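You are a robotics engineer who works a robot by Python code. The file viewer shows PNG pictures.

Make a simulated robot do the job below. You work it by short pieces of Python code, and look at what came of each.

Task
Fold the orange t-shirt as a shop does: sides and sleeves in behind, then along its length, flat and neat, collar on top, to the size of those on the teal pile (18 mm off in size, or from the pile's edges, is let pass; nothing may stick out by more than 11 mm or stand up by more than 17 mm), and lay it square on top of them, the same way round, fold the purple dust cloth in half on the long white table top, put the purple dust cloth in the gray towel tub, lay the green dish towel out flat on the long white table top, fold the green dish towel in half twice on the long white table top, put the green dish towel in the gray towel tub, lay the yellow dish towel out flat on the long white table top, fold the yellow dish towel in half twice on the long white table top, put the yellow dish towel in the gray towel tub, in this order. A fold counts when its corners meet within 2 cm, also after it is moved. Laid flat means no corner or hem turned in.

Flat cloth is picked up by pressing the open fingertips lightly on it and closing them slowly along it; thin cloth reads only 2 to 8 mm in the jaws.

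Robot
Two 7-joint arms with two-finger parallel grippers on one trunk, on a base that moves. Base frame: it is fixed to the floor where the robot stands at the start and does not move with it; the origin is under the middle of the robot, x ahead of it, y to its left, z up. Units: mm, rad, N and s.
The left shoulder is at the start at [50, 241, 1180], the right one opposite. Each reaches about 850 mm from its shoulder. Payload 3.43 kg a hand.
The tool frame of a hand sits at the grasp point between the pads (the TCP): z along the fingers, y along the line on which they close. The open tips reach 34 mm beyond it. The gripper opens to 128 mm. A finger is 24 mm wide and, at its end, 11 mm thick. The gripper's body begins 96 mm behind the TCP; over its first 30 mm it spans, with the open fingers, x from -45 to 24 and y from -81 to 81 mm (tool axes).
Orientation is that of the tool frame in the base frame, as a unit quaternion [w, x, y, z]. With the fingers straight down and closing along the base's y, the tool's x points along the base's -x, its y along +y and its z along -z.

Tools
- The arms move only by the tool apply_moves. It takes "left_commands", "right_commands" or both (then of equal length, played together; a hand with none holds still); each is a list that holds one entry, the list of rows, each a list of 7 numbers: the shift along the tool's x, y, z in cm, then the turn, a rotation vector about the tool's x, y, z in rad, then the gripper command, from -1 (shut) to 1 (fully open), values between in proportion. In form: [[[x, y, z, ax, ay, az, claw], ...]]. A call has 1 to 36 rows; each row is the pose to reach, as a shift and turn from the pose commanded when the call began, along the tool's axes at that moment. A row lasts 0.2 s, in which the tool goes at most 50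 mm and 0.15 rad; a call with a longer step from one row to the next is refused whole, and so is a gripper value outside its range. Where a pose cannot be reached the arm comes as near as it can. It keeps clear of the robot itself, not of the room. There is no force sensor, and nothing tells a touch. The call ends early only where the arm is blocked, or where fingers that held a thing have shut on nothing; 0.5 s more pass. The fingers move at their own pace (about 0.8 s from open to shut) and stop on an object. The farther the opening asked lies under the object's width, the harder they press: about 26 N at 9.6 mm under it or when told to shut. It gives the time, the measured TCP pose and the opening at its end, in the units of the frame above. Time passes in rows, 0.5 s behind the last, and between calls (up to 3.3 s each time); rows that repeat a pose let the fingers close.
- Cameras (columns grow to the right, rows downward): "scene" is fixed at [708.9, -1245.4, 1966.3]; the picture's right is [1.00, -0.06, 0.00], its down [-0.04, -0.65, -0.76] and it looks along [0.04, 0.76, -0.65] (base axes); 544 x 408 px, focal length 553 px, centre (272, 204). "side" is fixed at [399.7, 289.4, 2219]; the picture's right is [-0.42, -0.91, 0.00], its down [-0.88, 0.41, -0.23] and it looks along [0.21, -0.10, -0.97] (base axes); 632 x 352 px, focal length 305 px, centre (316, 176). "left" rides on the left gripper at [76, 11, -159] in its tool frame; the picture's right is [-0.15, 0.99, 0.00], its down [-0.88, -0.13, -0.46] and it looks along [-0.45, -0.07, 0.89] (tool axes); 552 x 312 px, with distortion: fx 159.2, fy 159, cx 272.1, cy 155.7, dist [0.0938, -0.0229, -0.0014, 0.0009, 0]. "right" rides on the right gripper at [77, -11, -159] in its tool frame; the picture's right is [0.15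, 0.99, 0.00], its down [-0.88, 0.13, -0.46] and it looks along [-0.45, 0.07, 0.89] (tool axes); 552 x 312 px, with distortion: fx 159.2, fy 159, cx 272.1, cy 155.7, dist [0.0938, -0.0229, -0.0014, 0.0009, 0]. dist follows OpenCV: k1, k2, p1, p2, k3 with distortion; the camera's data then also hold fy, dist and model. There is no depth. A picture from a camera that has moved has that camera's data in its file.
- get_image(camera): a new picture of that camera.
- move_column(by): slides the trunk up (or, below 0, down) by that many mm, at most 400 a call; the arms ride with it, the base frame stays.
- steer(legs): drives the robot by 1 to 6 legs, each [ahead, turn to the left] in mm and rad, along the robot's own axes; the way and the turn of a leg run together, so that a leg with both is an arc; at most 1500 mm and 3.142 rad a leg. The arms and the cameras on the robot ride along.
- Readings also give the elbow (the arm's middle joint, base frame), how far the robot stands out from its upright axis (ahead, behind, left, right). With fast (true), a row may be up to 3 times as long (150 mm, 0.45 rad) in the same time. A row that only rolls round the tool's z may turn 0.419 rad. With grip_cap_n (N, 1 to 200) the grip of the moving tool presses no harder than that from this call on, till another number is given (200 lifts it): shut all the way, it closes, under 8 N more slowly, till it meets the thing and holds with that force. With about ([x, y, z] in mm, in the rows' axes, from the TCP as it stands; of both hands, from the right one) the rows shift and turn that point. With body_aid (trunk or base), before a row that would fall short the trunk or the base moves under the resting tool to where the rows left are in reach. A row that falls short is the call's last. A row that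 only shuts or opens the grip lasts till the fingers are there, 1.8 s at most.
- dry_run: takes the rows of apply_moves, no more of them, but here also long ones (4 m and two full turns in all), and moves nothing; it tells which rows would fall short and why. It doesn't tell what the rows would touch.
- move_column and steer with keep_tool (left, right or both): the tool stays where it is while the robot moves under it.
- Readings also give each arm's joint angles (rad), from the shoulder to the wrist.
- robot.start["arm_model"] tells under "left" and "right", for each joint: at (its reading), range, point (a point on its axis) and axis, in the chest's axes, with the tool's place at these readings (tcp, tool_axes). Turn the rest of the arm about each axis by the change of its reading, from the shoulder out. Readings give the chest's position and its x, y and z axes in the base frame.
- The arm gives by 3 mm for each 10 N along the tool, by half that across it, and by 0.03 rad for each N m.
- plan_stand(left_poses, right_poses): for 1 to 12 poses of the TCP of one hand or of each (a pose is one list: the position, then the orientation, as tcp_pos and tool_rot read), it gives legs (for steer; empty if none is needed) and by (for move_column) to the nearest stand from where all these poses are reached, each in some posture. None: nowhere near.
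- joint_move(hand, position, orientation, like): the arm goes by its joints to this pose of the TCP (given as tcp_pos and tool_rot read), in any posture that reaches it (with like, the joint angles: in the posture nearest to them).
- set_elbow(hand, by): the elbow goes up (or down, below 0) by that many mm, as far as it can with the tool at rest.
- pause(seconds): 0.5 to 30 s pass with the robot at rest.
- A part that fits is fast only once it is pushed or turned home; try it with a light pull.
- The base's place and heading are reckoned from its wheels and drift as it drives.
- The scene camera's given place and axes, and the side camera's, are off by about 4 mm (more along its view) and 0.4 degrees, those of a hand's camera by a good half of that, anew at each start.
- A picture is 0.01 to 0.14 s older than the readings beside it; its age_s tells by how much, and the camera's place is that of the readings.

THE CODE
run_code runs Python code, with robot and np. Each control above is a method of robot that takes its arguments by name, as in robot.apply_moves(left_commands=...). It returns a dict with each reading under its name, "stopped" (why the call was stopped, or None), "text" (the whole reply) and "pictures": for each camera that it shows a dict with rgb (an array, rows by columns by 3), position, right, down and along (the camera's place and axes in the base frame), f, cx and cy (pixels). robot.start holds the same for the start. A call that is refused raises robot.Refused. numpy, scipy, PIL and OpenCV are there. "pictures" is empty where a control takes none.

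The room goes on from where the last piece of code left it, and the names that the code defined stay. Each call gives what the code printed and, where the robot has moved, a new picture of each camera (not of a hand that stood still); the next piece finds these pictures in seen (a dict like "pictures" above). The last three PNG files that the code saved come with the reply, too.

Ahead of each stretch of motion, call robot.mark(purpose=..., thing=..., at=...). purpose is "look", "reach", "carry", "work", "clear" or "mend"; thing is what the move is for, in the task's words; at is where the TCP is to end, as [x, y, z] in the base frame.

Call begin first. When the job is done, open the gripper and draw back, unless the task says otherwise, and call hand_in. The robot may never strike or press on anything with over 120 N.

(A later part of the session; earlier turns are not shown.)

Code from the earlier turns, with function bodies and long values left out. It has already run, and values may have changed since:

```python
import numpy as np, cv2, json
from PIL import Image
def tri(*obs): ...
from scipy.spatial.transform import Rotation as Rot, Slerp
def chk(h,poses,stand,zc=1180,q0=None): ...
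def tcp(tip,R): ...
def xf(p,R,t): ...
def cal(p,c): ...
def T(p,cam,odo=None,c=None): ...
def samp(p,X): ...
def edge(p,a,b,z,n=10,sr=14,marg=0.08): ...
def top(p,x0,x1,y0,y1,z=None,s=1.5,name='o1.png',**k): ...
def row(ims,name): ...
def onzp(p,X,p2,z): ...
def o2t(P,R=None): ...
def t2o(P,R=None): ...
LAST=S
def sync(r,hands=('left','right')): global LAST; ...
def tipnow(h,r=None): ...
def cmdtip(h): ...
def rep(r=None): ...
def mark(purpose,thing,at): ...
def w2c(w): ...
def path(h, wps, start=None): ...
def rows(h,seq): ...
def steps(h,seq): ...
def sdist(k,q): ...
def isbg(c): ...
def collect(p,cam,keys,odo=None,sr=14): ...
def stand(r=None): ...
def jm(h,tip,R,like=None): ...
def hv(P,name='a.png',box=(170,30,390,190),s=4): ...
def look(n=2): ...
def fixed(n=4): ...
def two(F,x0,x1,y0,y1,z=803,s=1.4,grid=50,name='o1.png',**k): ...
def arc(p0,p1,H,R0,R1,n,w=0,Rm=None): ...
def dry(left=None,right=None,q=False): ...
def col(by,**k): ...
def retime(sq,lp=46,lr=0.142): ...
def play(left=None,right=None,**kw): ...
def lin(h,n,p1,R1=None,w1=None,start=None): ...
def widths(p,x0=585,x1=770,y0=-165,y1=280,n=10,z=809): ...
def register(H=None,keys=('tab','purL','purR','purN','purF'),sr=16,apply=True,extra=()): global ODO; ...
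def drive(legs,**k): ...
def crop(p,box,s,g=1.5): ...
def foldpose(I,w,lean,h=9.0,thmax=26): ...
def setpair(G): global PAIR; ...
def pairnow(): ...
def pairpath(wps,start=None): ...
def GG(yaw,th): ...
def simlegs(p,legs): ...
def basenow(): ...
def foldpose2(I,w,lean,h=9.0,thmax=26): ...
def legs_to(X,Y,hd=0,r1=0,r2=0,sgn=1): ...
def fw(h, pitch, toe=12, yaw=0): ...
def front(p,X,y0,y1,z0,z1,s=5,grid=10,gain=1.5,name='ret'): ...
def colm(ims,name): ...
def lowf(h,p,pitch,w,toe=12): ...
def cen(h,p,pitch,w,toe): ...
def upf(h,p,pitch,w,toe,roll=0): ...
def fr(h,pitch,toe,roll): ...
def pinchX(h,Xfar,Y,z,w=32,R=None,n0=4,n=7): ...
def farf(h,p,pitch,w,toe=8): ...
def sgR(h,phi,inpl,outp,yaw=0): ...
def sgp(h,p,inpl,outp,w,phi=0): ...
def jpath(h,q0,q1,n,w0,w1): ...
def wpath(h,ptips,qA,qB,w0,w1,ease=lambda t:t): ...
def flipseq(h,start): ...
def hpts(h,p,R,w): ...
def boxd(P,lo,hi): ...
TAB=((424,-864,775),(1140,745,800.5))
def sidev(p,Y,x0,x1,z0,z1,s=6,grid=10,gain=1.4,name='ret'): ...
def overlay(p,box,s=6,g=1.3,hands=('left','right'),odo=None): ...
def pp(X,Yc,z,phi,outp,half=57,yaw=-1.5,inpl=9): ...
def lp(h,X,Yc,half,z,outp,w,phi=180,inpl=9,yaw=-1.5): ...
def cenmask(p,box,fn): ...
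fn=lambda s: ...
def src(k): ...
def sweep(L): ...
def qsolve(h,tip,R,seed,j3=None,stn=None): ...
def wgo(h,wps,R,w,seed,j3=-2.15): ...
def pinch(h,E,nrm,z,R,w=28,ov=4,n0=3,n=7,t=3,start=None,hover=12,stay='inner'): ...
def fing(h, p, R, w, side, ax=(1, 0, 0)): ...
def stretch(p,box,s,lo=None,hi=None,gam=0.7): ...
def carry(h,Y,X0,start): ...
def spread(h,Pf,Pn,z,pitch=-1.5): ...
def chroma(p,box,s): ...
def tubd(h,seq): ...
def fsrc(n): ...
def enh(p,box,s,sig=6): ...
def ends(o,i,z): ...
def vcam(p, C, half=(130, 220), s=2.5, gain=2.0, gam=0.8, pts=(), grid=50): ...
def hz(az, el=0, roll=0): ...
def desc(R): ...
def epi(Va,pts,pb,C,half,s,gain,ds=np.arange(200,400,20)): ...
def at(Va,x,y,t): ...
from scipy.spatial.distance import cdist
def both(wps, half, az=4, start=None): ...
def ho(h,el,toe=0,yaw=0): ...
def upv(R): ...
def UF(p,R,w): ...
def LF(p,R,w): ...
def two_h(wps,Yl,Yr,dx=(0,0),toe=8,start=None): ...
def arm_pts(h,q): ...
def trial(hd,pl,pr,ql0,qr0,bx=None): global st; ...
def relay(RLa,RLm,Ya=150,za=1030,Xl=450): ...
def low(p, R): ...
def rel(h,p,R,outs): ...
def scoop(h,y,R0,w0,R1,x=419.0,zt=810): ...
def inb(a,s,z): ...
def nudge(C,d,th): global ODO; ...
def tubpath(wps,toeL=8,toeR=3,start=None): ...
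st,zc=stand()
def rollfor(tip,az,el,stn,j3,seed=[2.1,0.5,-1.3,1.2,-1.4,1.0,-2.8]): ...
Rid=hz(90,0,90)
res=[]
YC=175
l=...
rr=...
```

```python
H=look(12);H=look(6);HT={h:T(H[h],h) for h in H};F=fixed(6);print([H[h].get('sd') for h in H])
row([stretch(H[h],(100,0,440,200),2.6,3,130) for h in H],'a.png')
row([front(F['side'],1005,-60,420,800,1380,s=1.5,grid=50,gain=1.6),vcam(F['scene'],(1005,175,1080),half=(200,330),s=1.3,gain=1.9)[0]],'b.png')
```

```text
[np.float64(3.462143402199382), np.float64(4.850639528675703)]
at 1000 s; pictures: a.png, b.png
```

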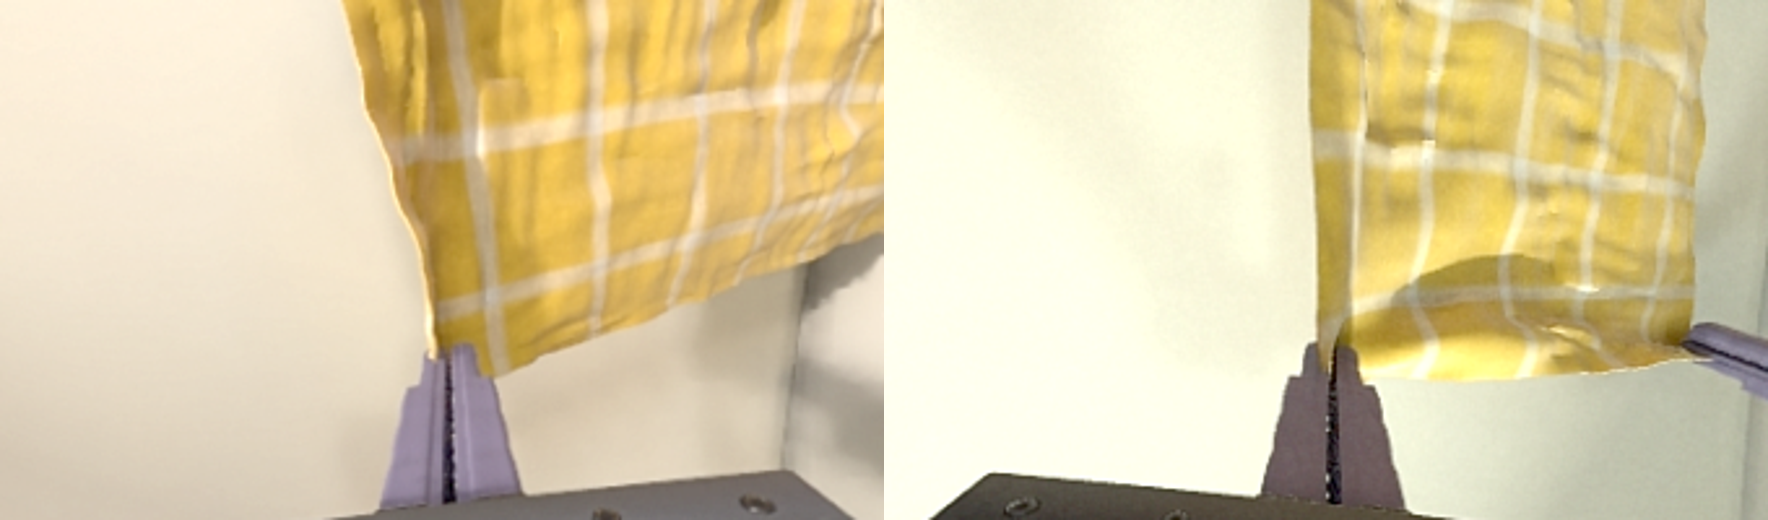

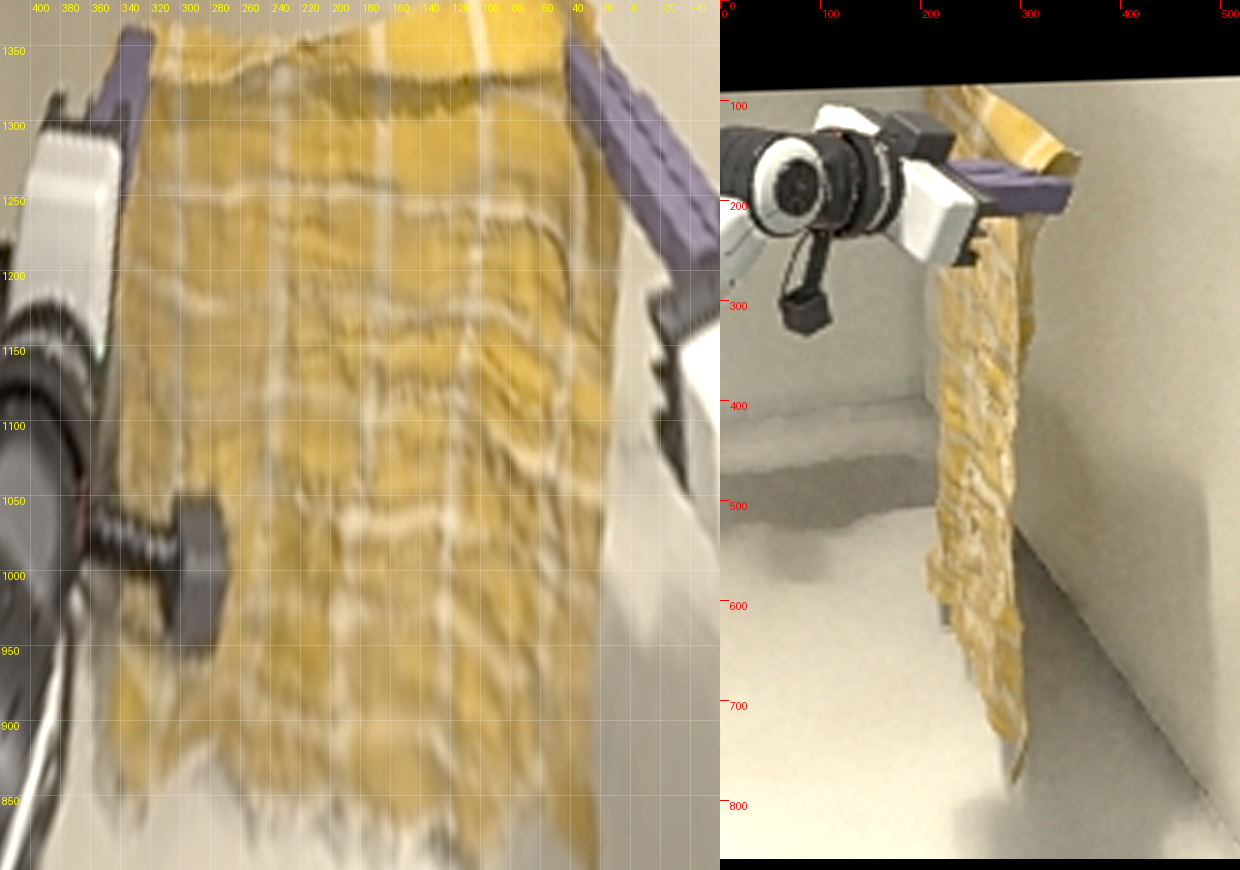

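```python
C=(1000,180,880);V={}
ims=[]
for k,p,g in [('left',HT['left'],2.0),('side',F['side'],1.6),('scene',F['scene'],1.9),('right',HT['right'],2.0)]:
    I,px=vcam(p,C,half=(220,130),s=2.1,gain=g);V[k]=px;ims.append(I)
W=Image.new('RGB',(ims[0].width*2,ims[0].height*2))
for i,I in enumerate(ims): W.paste(I,((i%2)*I.width,(i//2)*I.height))
W.save('a.png');print(ims[0].size)
```

```text
(924, 546)
at 1000 s; pictures: a.png
```

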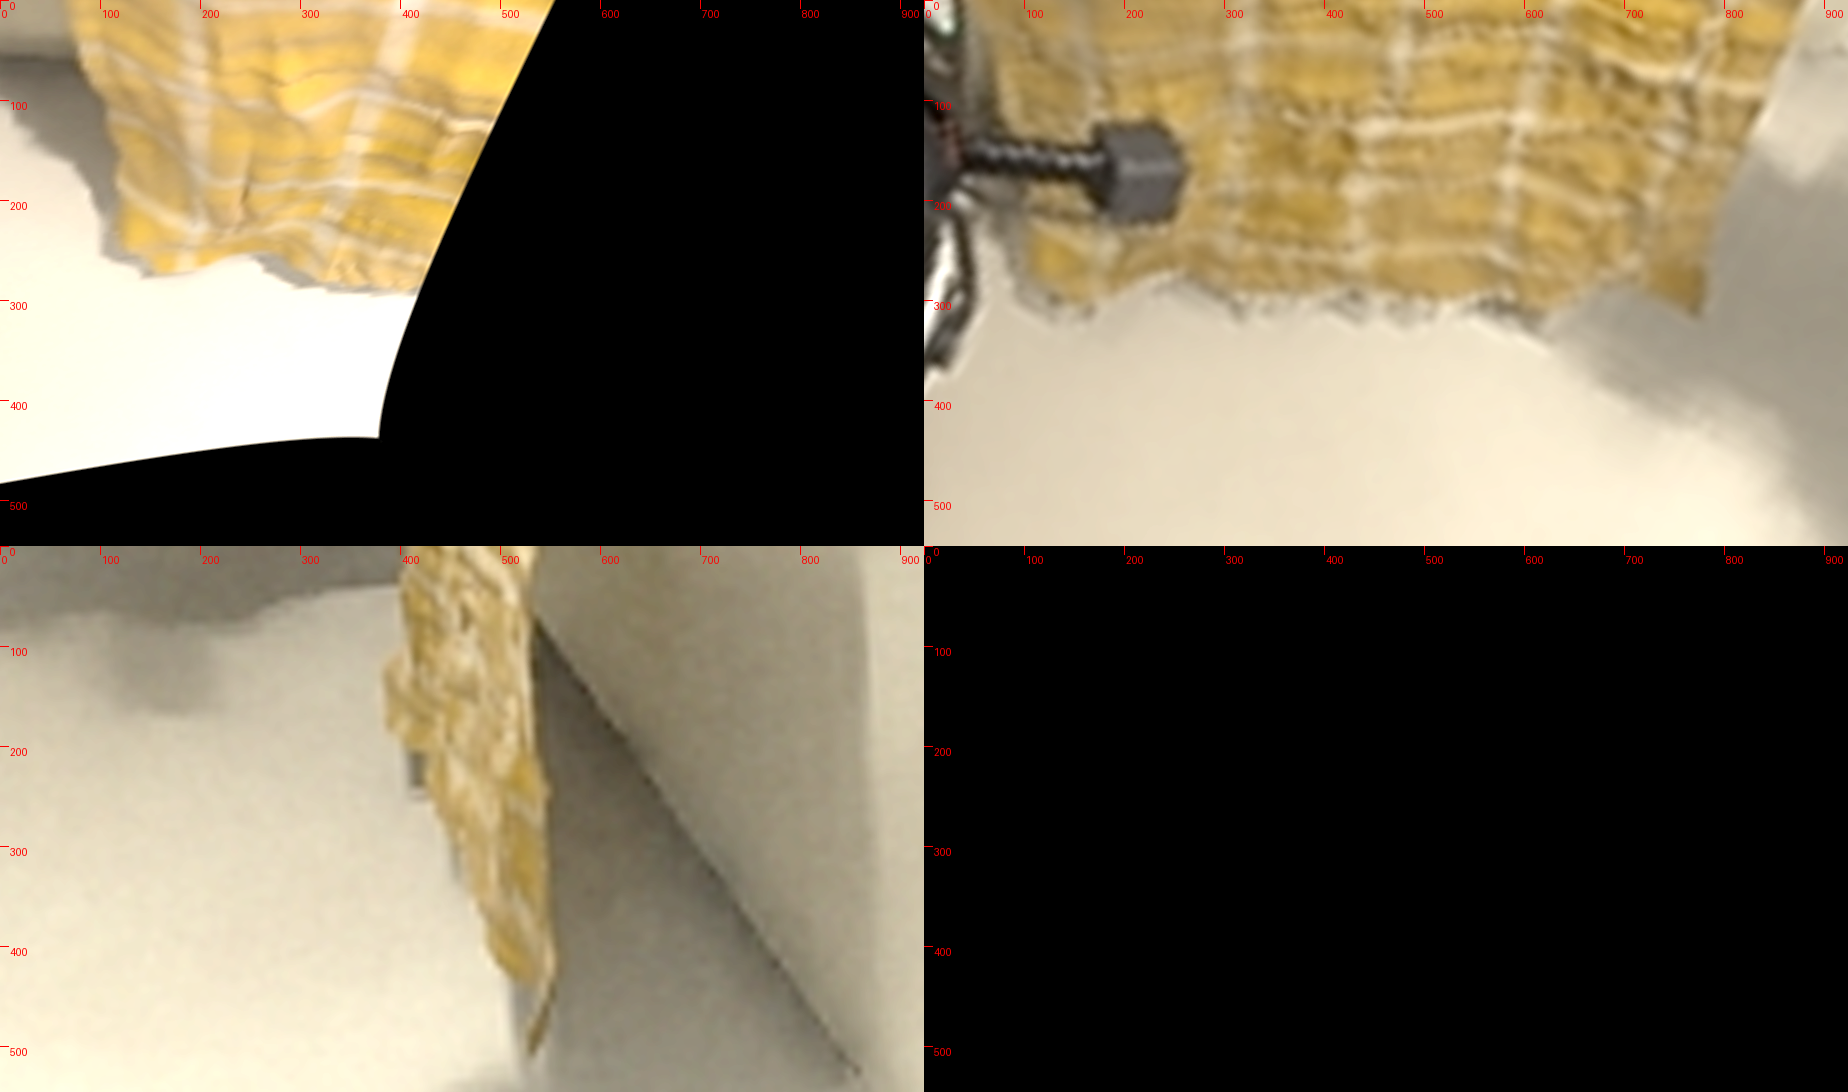

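```python
print('B',tri(V['side'](775,318),V['scene'](530,512)))
print('A',tri(V['side'](160,305),V['scene'](392,185)),tri(V['side'](160+14,305+14),V['left'](155,272)),tri(V['side'](105+14,270+14),V['left'](122,245)))
print('mid',tri(V['side'](610,312),V['scene'](500,420)))
print(fsrc('drive'))
```

```text
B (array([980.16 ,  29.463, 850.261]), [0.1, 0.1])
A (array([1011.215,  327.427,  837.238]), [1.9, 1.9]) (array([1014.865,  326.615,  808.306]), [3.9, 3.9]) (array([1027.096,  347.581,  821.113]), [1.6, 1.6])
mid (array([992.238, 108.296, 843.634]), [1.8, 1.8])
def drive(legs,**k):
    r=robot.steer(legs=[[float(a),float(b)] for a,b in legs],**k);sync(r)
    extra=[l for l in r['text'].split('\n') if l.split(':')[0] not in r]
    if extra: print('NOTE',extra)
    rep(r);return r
at 1000 s; pictures: none, as the robot has not moved
```

```python
def lay2(wps,start=None):
    # (n,X,z,half,elL,(az,el,roll))
    l=path('left',[(n,(X,YC+hf,z+3),hz(-4,eL,90),0) for n,X,z,hf,eL,o in wps],start=start and start[0])
    r=path('right',[(n,(X,YC-hf,z-3),hz(*o),0) for n,X,z,hf,eL,o in wps],start=start and start[1])
    return l,r
l,rr=lay2([(3,1008,1314,152,27,(25,19,-169)),(3,945,1280,153,29,(27,22,-171)),(3,865,1238,153,32,(30,26,-174)),(3,790,1176,153,35,(33,30,-177)),(4,728,1105,153,38,(35,33,-180))])
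_=chk('left',[(tcp(*x[:2]),x[1]) for x in l[3::4]],st,zc,LAST['left_joint angles'])
qs=chk('right',[(tcp(*x[:2]),x[1]) for x in rr[3::4]],st,zc,LAST['right_joint angles'])
_=chk('right',[(tcp(*rr[-1][:2]),rr[-1][1])],(-18,168,0),zc,qs[-1])
print(dry(l,rr))
```

```text
left [ 967.  330. 1323.] err 0.0 0.0 q [ 1.77  0.39 -1.14  1.12 -2.27  1.21 -0.94] elb [ 557.  508. 1280.]
left [ 863.  330. 1274.] err 0.0 0.0 q [ 1.69  0.63 -1.13  1.69 -2.26  1.44 -0.68] elb [ 531.  574. 1252.]
left [ 762.  330. 1199.] err 0.0 0.0 q [ 1.58  0.79 -1.14  2.14 -2.24  1.59 -0.43] elb [ 503.  615. 1223.]
left [ 701.  330. 1129.] err 0.0 0.0 q [ 1.46  0.87 -1.19  2.39 -2.31  1.64 -0.26] elb [ 486.  632. 1197.]
right [ 968.    9. 1312.] err 0.0 0.0 q [ 1.77  0.57 -1.29  1.16 -1.79  0.78 -2.74] elb [ 531. -227. 1271.]
right [ 865.    7. 1265.] err 0.0 0.0 q [ 1.74  0.85 -1.32  1.68 -1.84  0.86 -2.58] elb [ 480. -296. 1254.]
right [ 765.    6. 1190.] err 0.0 0.0 q [ 1.67  1.09 -1.35  2.09 -1.88  0.87 -2.52] elb [ 423. -341. 1233.]
right [ 705.    6. 1121.] err 0.0 0.0 q [ 1.56  1.24 -1.42  2.32 -2.02  0.82 -2.48] elb [ 384. -361. 1215.]
right [ 705.    6. 1121.] err 0.3 0.19 q [ 1.58  0.69 -1.46  1.28 -1.57  0.69 -2.98] elb [ 283. -256. 1217.]
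left steps (np.float64(33.5), 0.018) right steps (np.float64(33.1), 0.04) every row is in reach
True
at 1000 s; pictures: scene, side
```

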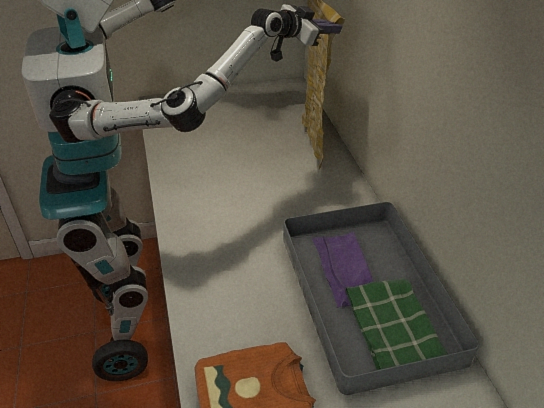

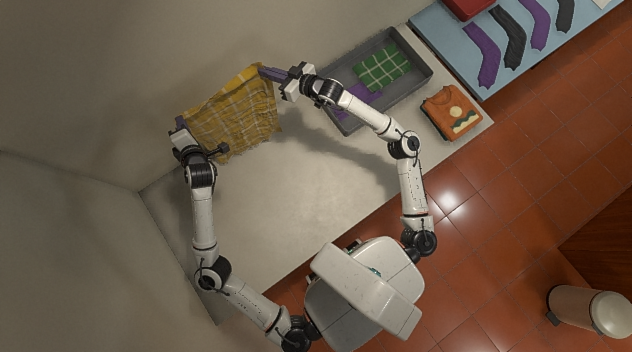

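```python
l,rr=lay2([(3,1008,1314,152,27,(25,19,-169)),(3,945,1280,153,29,(25,22,-170)),(3,865,1238,153,31,(25,26,-171)),(3,790,1176,153,33,(25,30,-172)),(4,728,1105,153,35,(25,33,-173))])
_=chk('right',[(tcp(*rr[-1][:2]),rr[-1][1])],(-18,168,0),zc,qs[-1])
assert dry(l,rr)
mark('work','yellow dish towel',tcp(*l[-1][:2]))
play(l,rr)
F=fixed(8)
two(F,650,1100,-60,420,z=802,s=1.8,name='a.png',gain=1.7)
```

```text
right [ 702.   10. 1121.] err 0.1 0.0 q [ 1.56  0.68 -1.44  1.4  -1.95  0.75 -2.6 ] elb [ 285. -254. 1213.]
left steps (np.float64(33.7), 0.012) right steps (np.float64(33.3), 0.025) every row is in reach
t 1003.5 stopped None | base [214. 168.] -0.4 chest z 1212.9
  left tip [ 727.4  326.6 1107.9] err [-0.6 -1.4 -0.1] w 1.9 q [ 1.44  0.88 -1.22  2.43 -2.39  1.62 -0.24] elb [ 482.  635. 1192.]
  right tip [ 726.9   24.  1101.8] err [-1.1  2.  -0.2] w 1.9 q [ 1.57  1.16 -1.42  2.4  -2.25  1.02 -2.01] elb [ 409. -350. 1215.]
at 1004 s; pictures: scene, right, left, side, a.png
```

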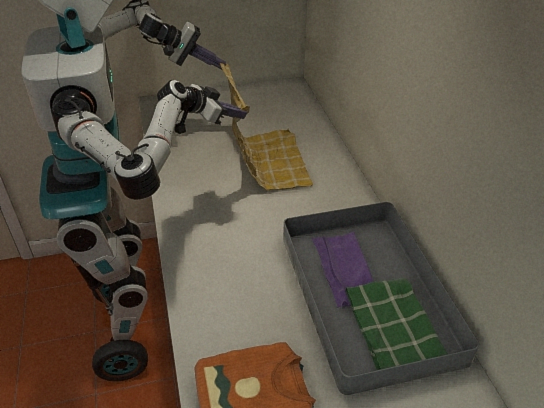

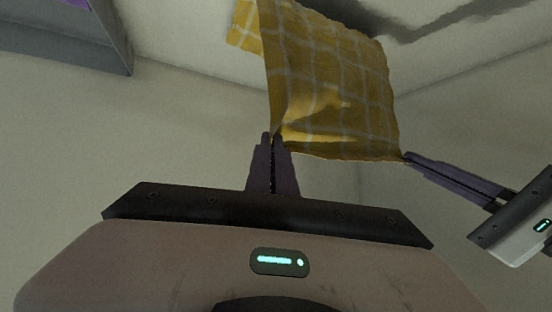

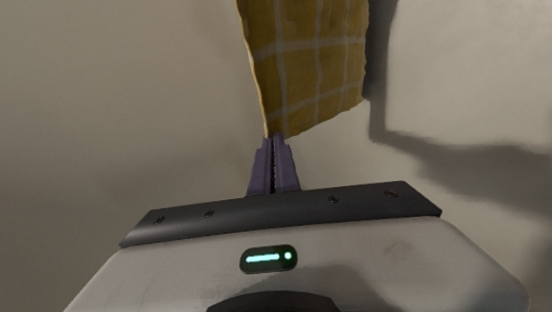

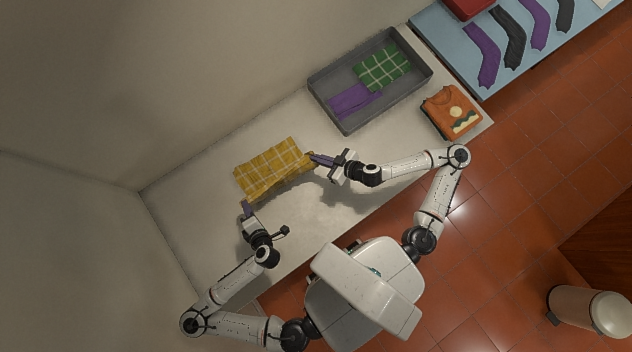

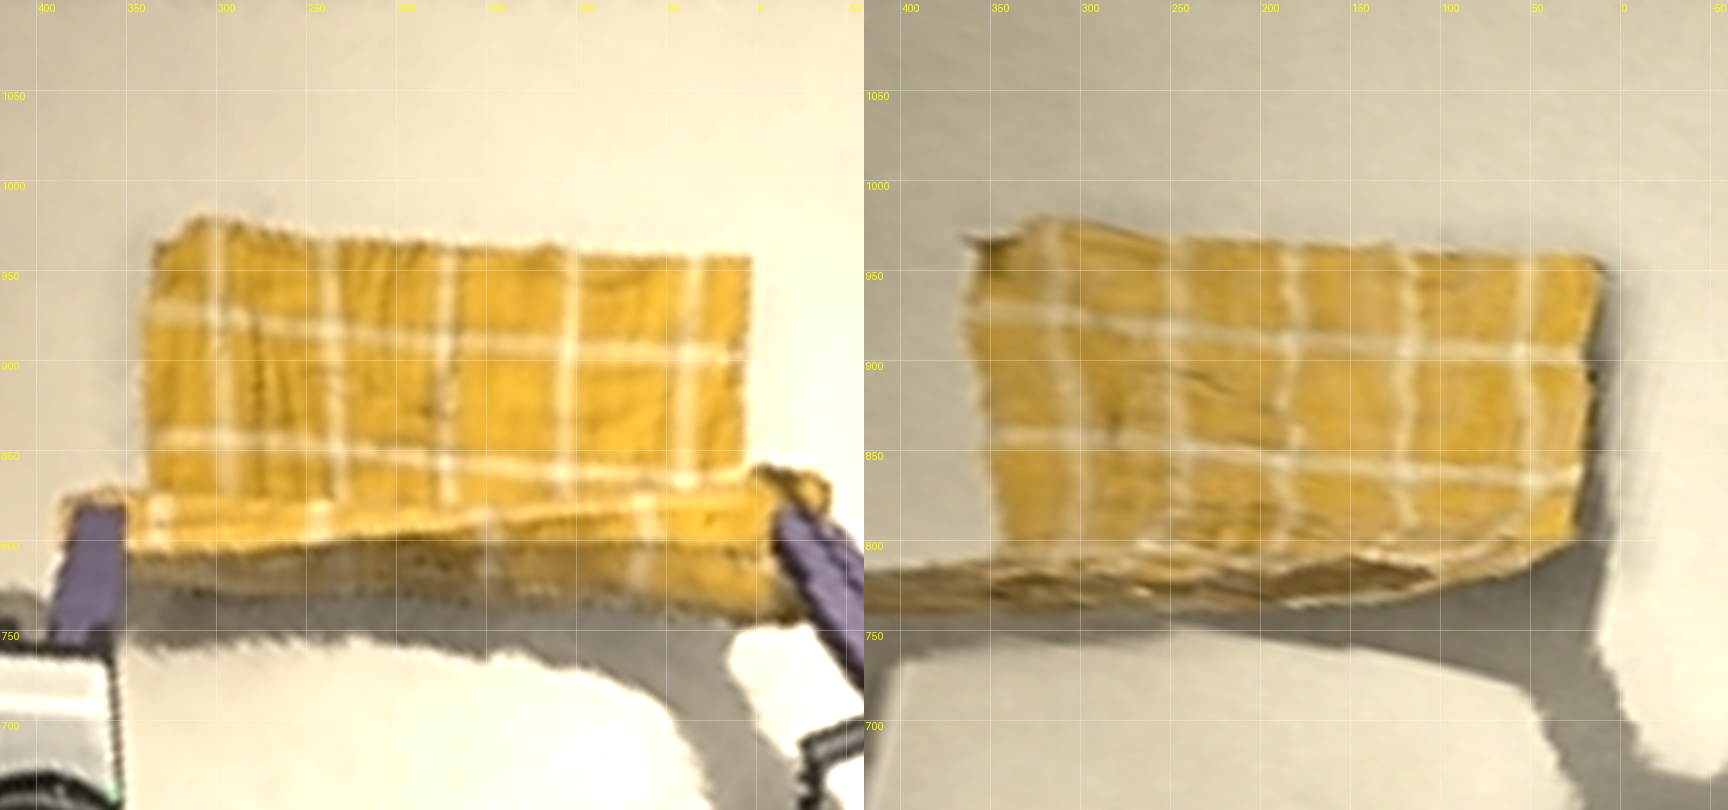

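```python
l,rr=lay2([(3,700,1075,149,36,(25,35,-174))])
assert dry(l,rr)
play(l,rr,show=False)
r=drive([[-228,0.007]],keep_tool='both')
H=look(8);HT={h:T(H[h],h) for h in H};F=fixed(10)
two(F,880,1020,260,400,z=802,s=6,name='a.png',gain=1.7,grid=20)
```

```text
left steps (np.float64(19.6), 0.008) right steps (np.float64(19.3), 0.019) every row is in reach
t 1006.3 stopped None | base [214. 168.] -0.4 chest z 1212.9
  left tip [ 702.5  323.1 1078.2] err [0. 0. 0.] w 1.9 q [ 1.38  0.87 -1.26  2.51 -2.46  1.68 -0.16] elb [ 482.  633. 1179.]
  right tip [ 699.9   26.4 1072.3] err [0. 0. 0.] w 1.9 q [ 1.52  1.17 -1.44  2.49 -2.33  1.07 -1.96] elb [ 405. -351. 1208.]
at 1006 s; pictures: scene, right, left, side, a.png
```

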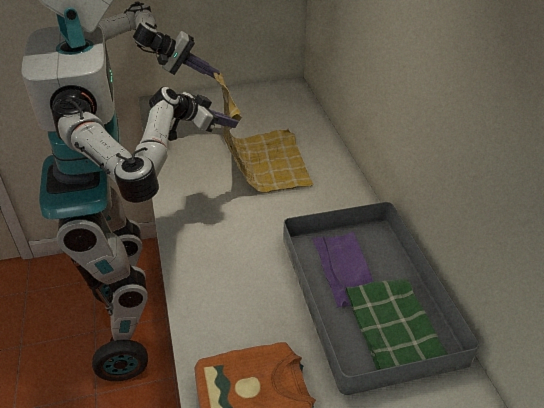

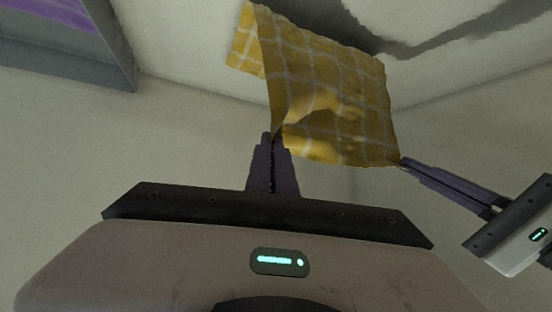

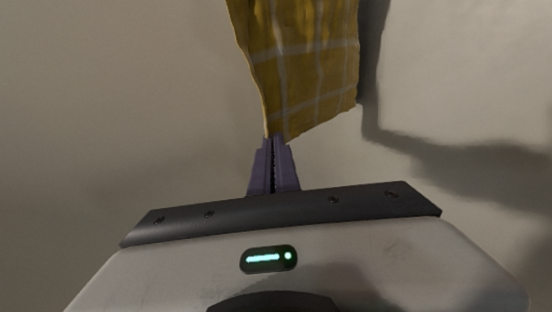

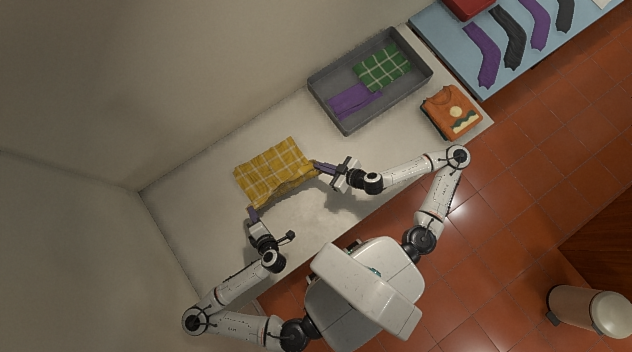

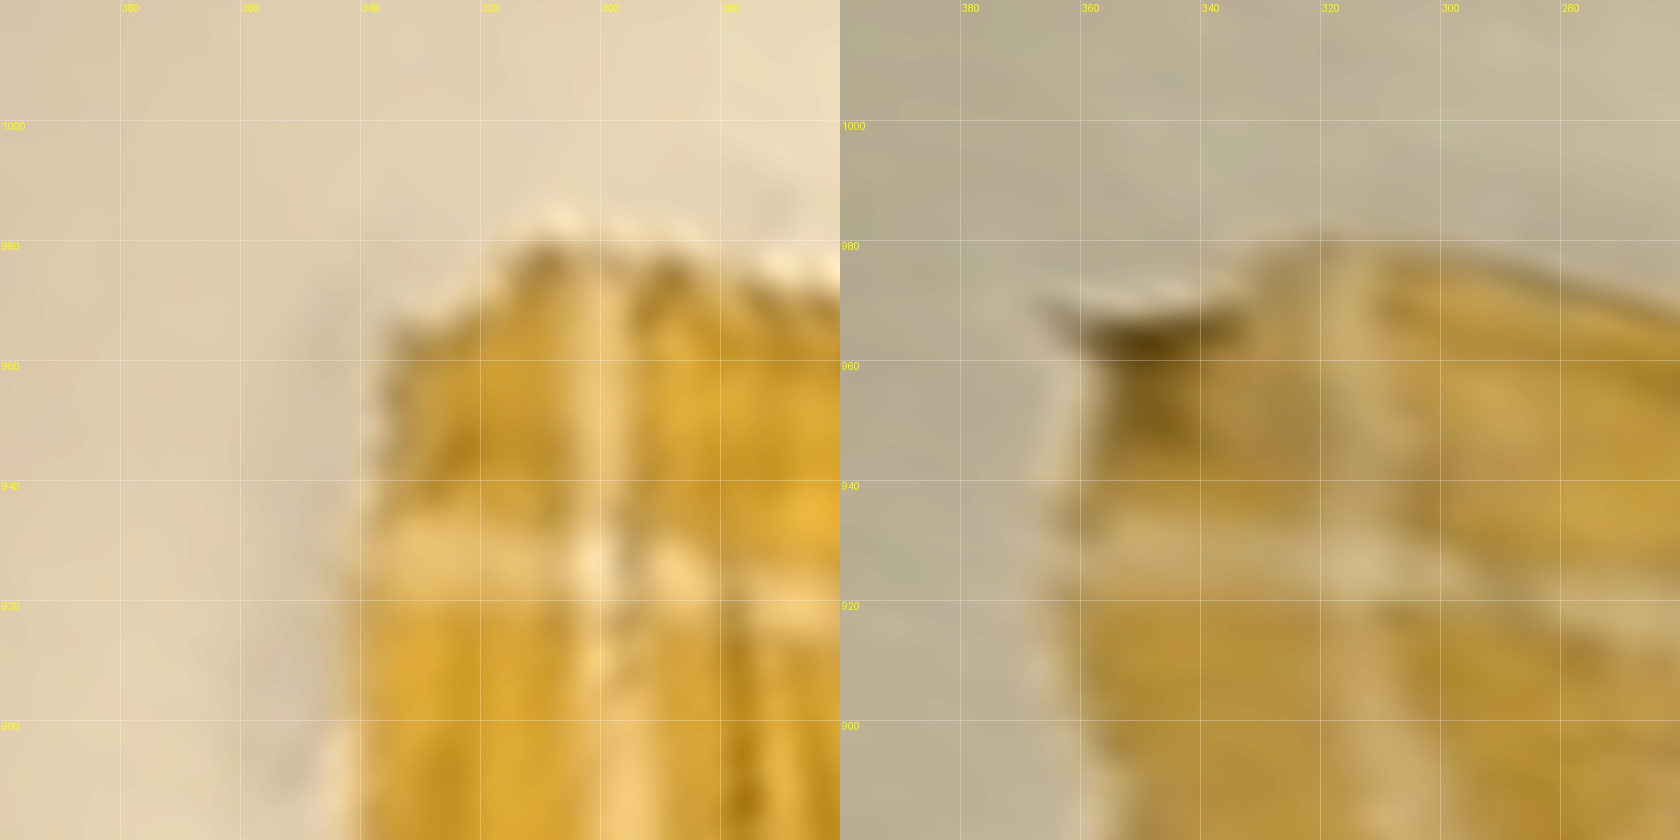

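```python
print(r['text'])
```

```text
t: 1006.3
left_tcp_pos: [581.4, 424.6, 1098.3]
left_tool_rot: [-0.332, 0.658, -0.602, 0.307]
left_gripper_width: 1.9
left_joint angles: [1.382, 0.873, -1.264, 2.51, -2.459, 1.676, -0.159]
left_elbow: [343.0, 699.0, 1179.0]
right_tcp_pos: [628.7, 117.9, 1091.8]
right_tool_rot: [0.434, -0.212, 0.861, 0.157]
right_gripper_width: 1.9
right_joint angles: [1.517, 1.166, -1.445, 2.492, -2.332, 1.07, -1.957]
right_elbow: [419.0, -285.0, 1208.0]
trunk travel left (down, up): [-384.0, 17.0]
robot x, y, heading: [150.2, 198.3, 0.147]
stands out: [490.0, 280.0, 530.0, 580.0]
chest position: [154.5, 199.2, 1212.9]
chest axes: [[0.9889, 0.1485, 0.0], [-0.1485, 0.9889, 0.0], [0.0, 0.0, 1.0]]
cut short: leg 1
at 1006 s; pictures: none, as the robot has not moved
```

```python
l,rr=lay2([(2,722,1078,149,36,(25,35,-174))])
assert dry(l,rr)
play(l,rr,show=False)
r=drive([[-228,0.0]],keep_tool='both');print(r['text'].split('\n')[-2:])
```

```text
left steps (np.float64(9.8), 0.003) right steps (np.float64(11.1), 0.001) every row is in reach
t 1012.5 stopped None | base [ -4. 173.] -0.5 chest z 1212.9
  left tip [ 726.4  324.4 1081.1] err [0. 0. 0.] w 1.9 q [ 1.43  0.57 -1.27  1.53 -2.44  1.17 -0.64] elb [ 316.  562. 1180.]
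  right tip [ 725.9   26.3 1074.5] err [0. 0. 0.] w 1.9 q [ 1.54  0.7  -1.48  1.45 -1.99  0.75 -2.56] elb [ 293. -256. 1208.]
['chest position: [-67.1, 167.5, 1212.9]', 'chest axes: [[0.9891, 0.1471, -0.0002], [-0.1471, 0.9891, 0.0], [0.0002, 0.0, 1.0]]']
at 1013 s; pictures: scene, right, left, side
```

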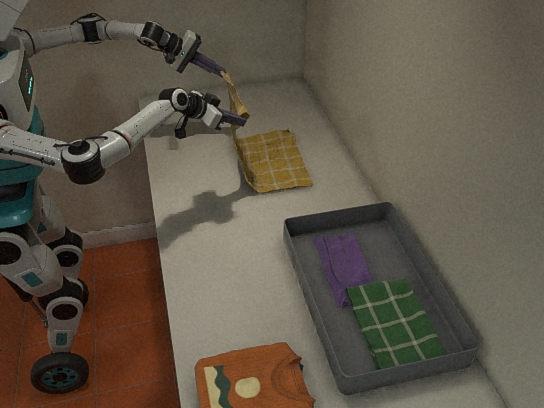

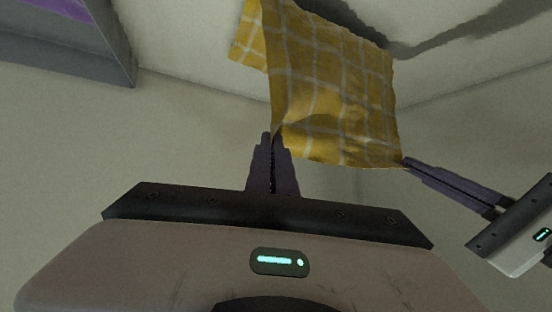

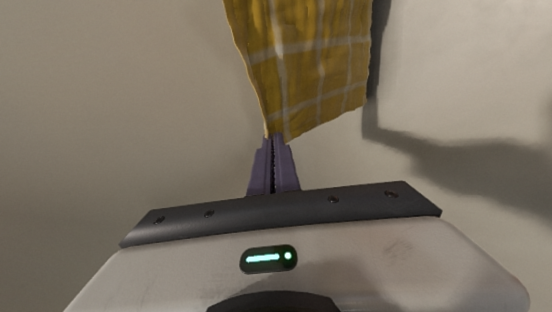

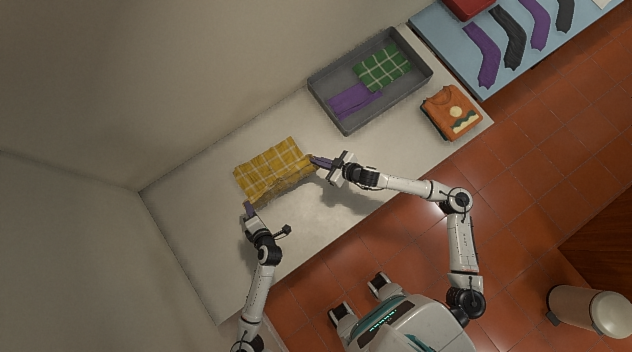

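```python
H=look(6);HT={h:T(H[h],h) for h in H}
st,zc=stand()
l=path('left',[(4,(645,324,1012),hz(-3,41,90),0),(3,(565,324,938),hz(-2,47,90),0),(3,(503,324,872),hz(-2,52,90),0),(3,(468,324,830),hz(-2,56,90),0),(2,(460,324,814),hz(-2,58,90),0)])
rr=path('right',[(4,(643,26,1008),hz(28,38,-180),0),(3,(562,26,936),hz(32,41,-189),0),(3,(500,26,872),hz(36,43,-198),0),(3,(464,26,833),hz(39,44,-205),0),(2,(456,26,818),hz(40,44,-208),0)])
_=chk('left',[(tcp(*x[:2]),x[1]) for x in l[2::4]],st,zc,LAST['left_joint angles'])
_=chk('right',[(tcp(*x[:2]),x[1]) for x in rr[2::4]],st,zc,LAST['right_joint angles'])
print(dry(l,rr),[round(float(boxd(hpts(h,*s[-1]),*TAB)),1) for h,s in(('left',l),('right',rr))])
row([top(HT[h],380,800,-150,450,z=800.5,s=1.5,name='ret',grid=50,gain=2) for h in HT],'a.png')
```

```text
left [ 645.  326. 1056.] err 0.0 0.0 q [ 1.35  0.66 -1.3   1.75 -2.48  1.25 -0.51] elb [ 299.  585. 1161.]
left [542. 325. 963.] err 0.0 0.0 q [ 1.18  0.76 -1.38  2.04 -2.57  1.37 -0.29] elb [ 270.  610. 1126.]
left [468. 325. 883.] err 0.0 0.0 q [ 1.04  0.8  -1.5   2.15 -2.67  1.38 -0.17] elb [ 248.  618. 1098.]
left [442. 325. 843.] err 0.0 0.0 q [ 1.    0.8  -1.55  2.13 -2.68  1.35 -0.14] elb [ 243.  617. 1087.]
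right [ 645.   14. 1050.] err 0.0 0.0 q [ 1.49  0.82 -1.52  1.69 -2.1   0.73 -2.5 ] elb [ 266. -286. 1195.]
right [540.  12. 958.] err 0.0 0.0 q [ 1.34  1.   -1.63  2.01 -2.36  0.68 -2.52] elb [ 219. -323. 1170.]
right [465.  11. 880.] err 0.0 0.0 q [ 1.16  1.09 -1.72  2.12 -2.65  0.58 -2.62] elb [ 188. -337. 1145.]
right [437.  10. 842.] err 0.1 0.0 q [ 1.05  1.1  -1.74  2.1  -2.79  0.52 -2.72] elb [ 176. -339. 1131.]
left steps (np.float64(37.0), 0.038) right steps (np.float64(37.3), 0.076) every row is in reach
True [7.7, 6.2]
at 1013 s; pictures: scene, side, a.png
```

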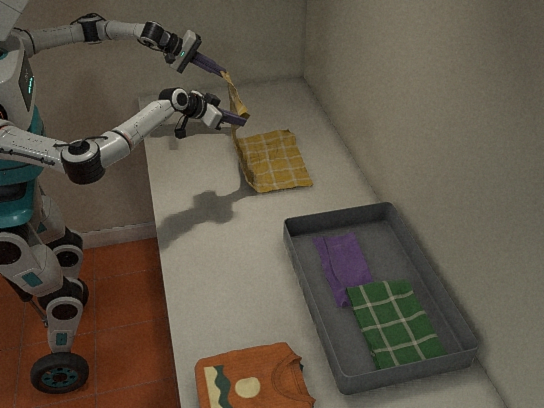

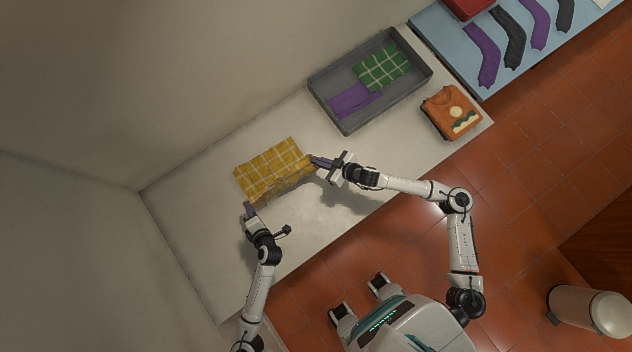

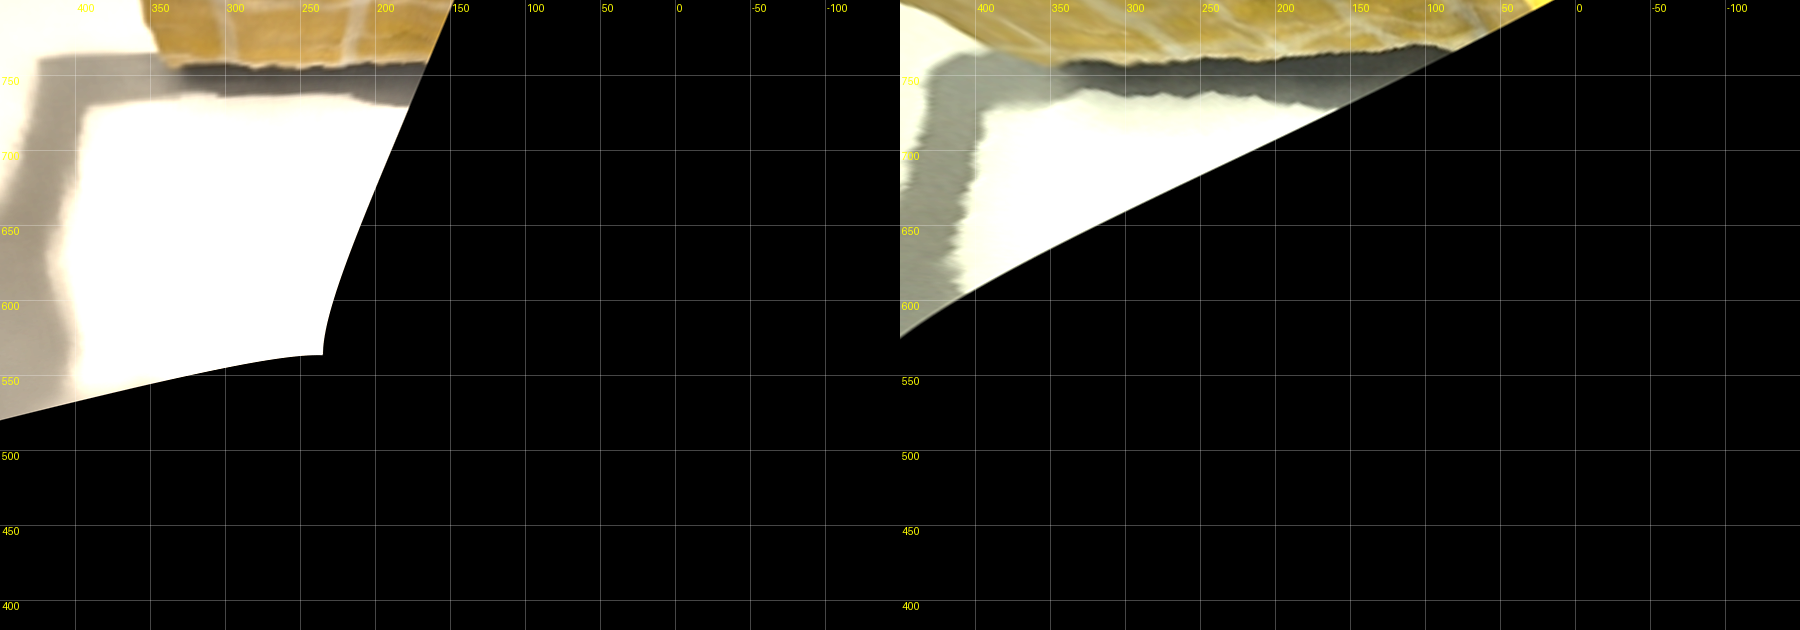

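```python
mark('work','yellow dish towel',tcp(*l[-1][:2]))
lF,rF=l[-1],rr[-1]
play(l[:13],rr[:13])
H=look(8);HT={h:T(H[h],h) for h in H};F=fixed(10)
two(F,400,1020,-60,420,z=802,s=1.55,name='a.png',gain=1.7)
row([stretch(H['left'],(130,0,420,190),3,3,130),stretch(H['right'],(130,0,420,190),3,3,130)],'b.png')
```

```text
t 1016.2 stopped None | base [ -4. 173.] -0.5 chest z 1213.1
  left tip [467.3 323.1 830.4] err [-0.7 -0.9  0.4] w 1.9 q [ 0.98  0.8  -1.5   2.15 -2.7   1.37 -0.16] elb [ 240.  619. 1086.]
  right tip [463.3  26.2 832.9] err [-0.7  0.2 -0.1] w 1.9 q [ 1.09  1.1  -1.74  2.12 -2.74  0.54 -2.69] elb [ 180. -339. 1138.]
at 1016 s; pictures: scene, right, left, side, a.png, b.png
```

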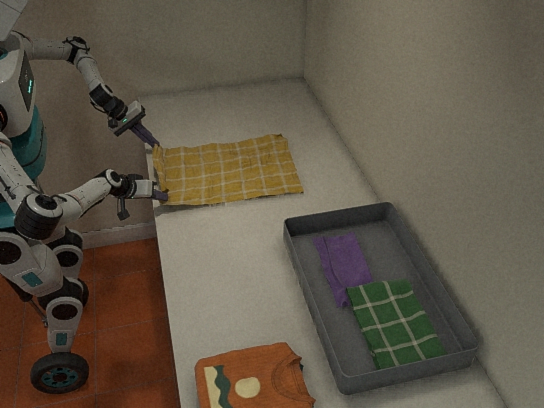

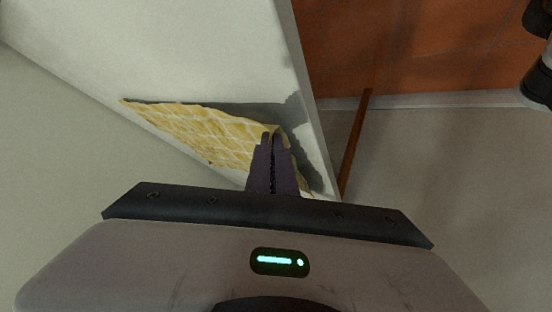

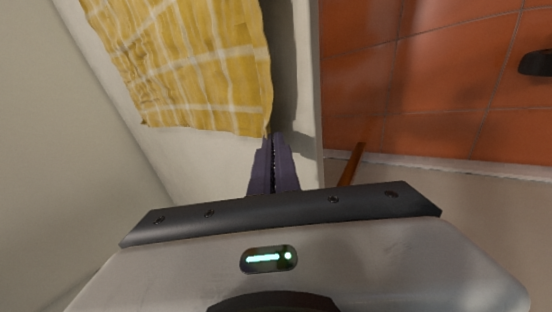

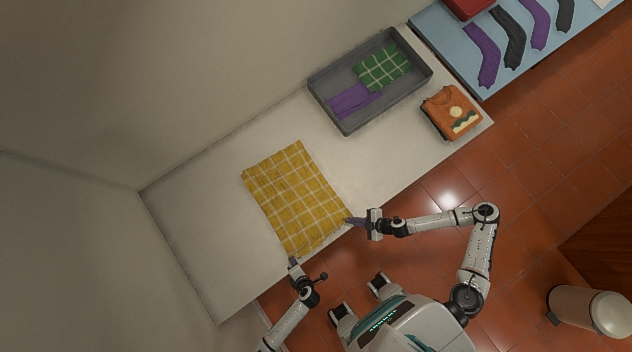

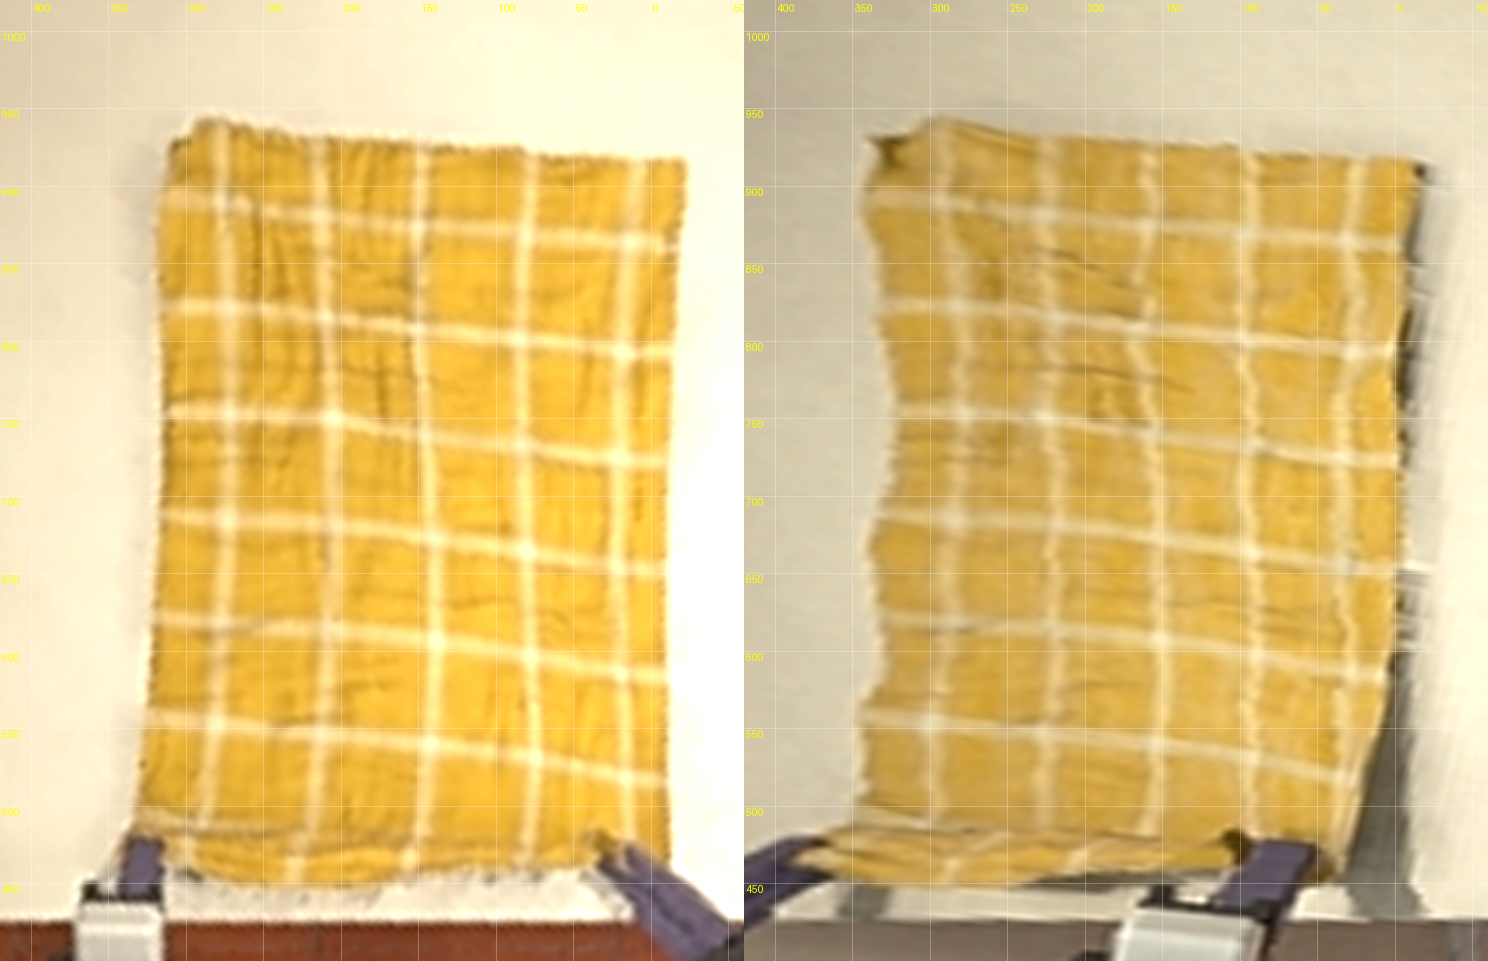

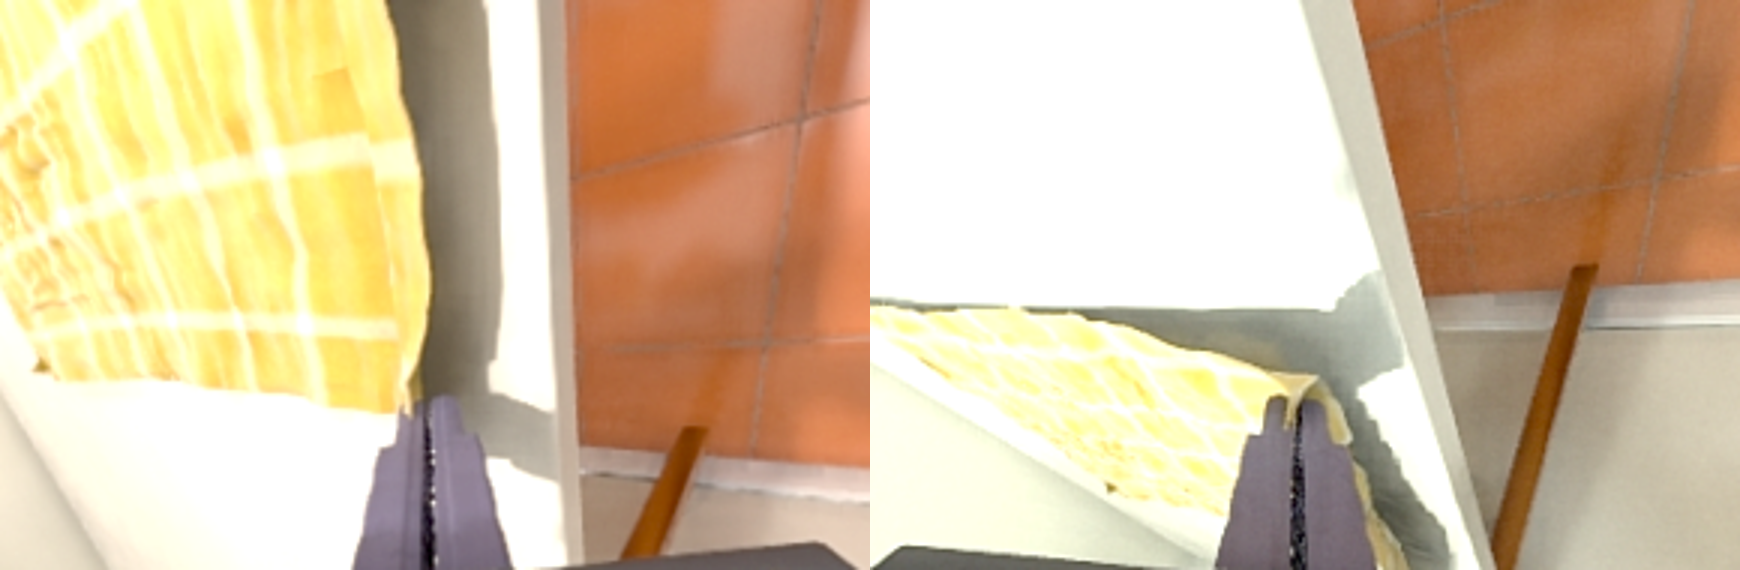

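```python
RL=hz(-2,58,90);RR=hz(40,44,-208)
pl=np.array([461,324,812.5]);pr=np.array([465,24,818.])
l=path('left',[(3,pl,RL,0)]);rr=path('right',[(3,pr,RR,0)])
l+=[(pl,RL,18)]*4;rr+=[(pr,RR,20)]*4
l+=path('left',[(4,pl+[-24,6,22],RL,24),(3,pl+[-38,14,62],RL,26)],start=l[-1])
rr+=path('right',[(4,pr+[-24,-24,20],RR,26),(3,pr+[-36,-44,60],hz(38,44,-200),26)],start=rr[-1])
print(dry(l,rr),[round(float(min(boxd(hpts(h,*x),*TAB) for x in s)),1) for h,s in(('left',l),('right',rr))])
play(l[:3],rr[:3],show=False)
mark('clear','yellow dish towel',tcp(*l[-1][:2]))
play(l[3:],rr[3:])
H=look(8);HT={h:T(H[h],h) for h in H};F=fixed(10)
two(F,380,1000,-60,420,z=802,s=1.55,name='a.png',gain=1.7)
row([stretch(H['left'],(100,0,390,190),3,3,150),stretch(H['right'],(100,0,390,190),3,3,170)],'b.png')
```

```text
left steps (np.float64(18.7), 0.017) right steps (np.float64(19.9), 0.08) every row is in reach
True [1.4, 2.8]
t 1020.9 stopped None | base [ -4. 173.] -0.5 chest z 1213.1
  left tip [422.4 338.2 875.6] err [-0.6  0.2  1.1] w 25.9 q [ 1.02  0.9  -1.44  2.37 -2.58  1.51 -0.15] elb [ 227.  640. 1106.]
  right tip [428.9 -20.  878.2] err [-0.1 -0.   0.2] w 27.0 q [ 1.18  1.36 -1.75  2.3  -2.57  0.52 -2.76] elb [ 118. -370. 1177.]
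at 1021 s; pictures: scene, right, left, side, a.png, b.png
```

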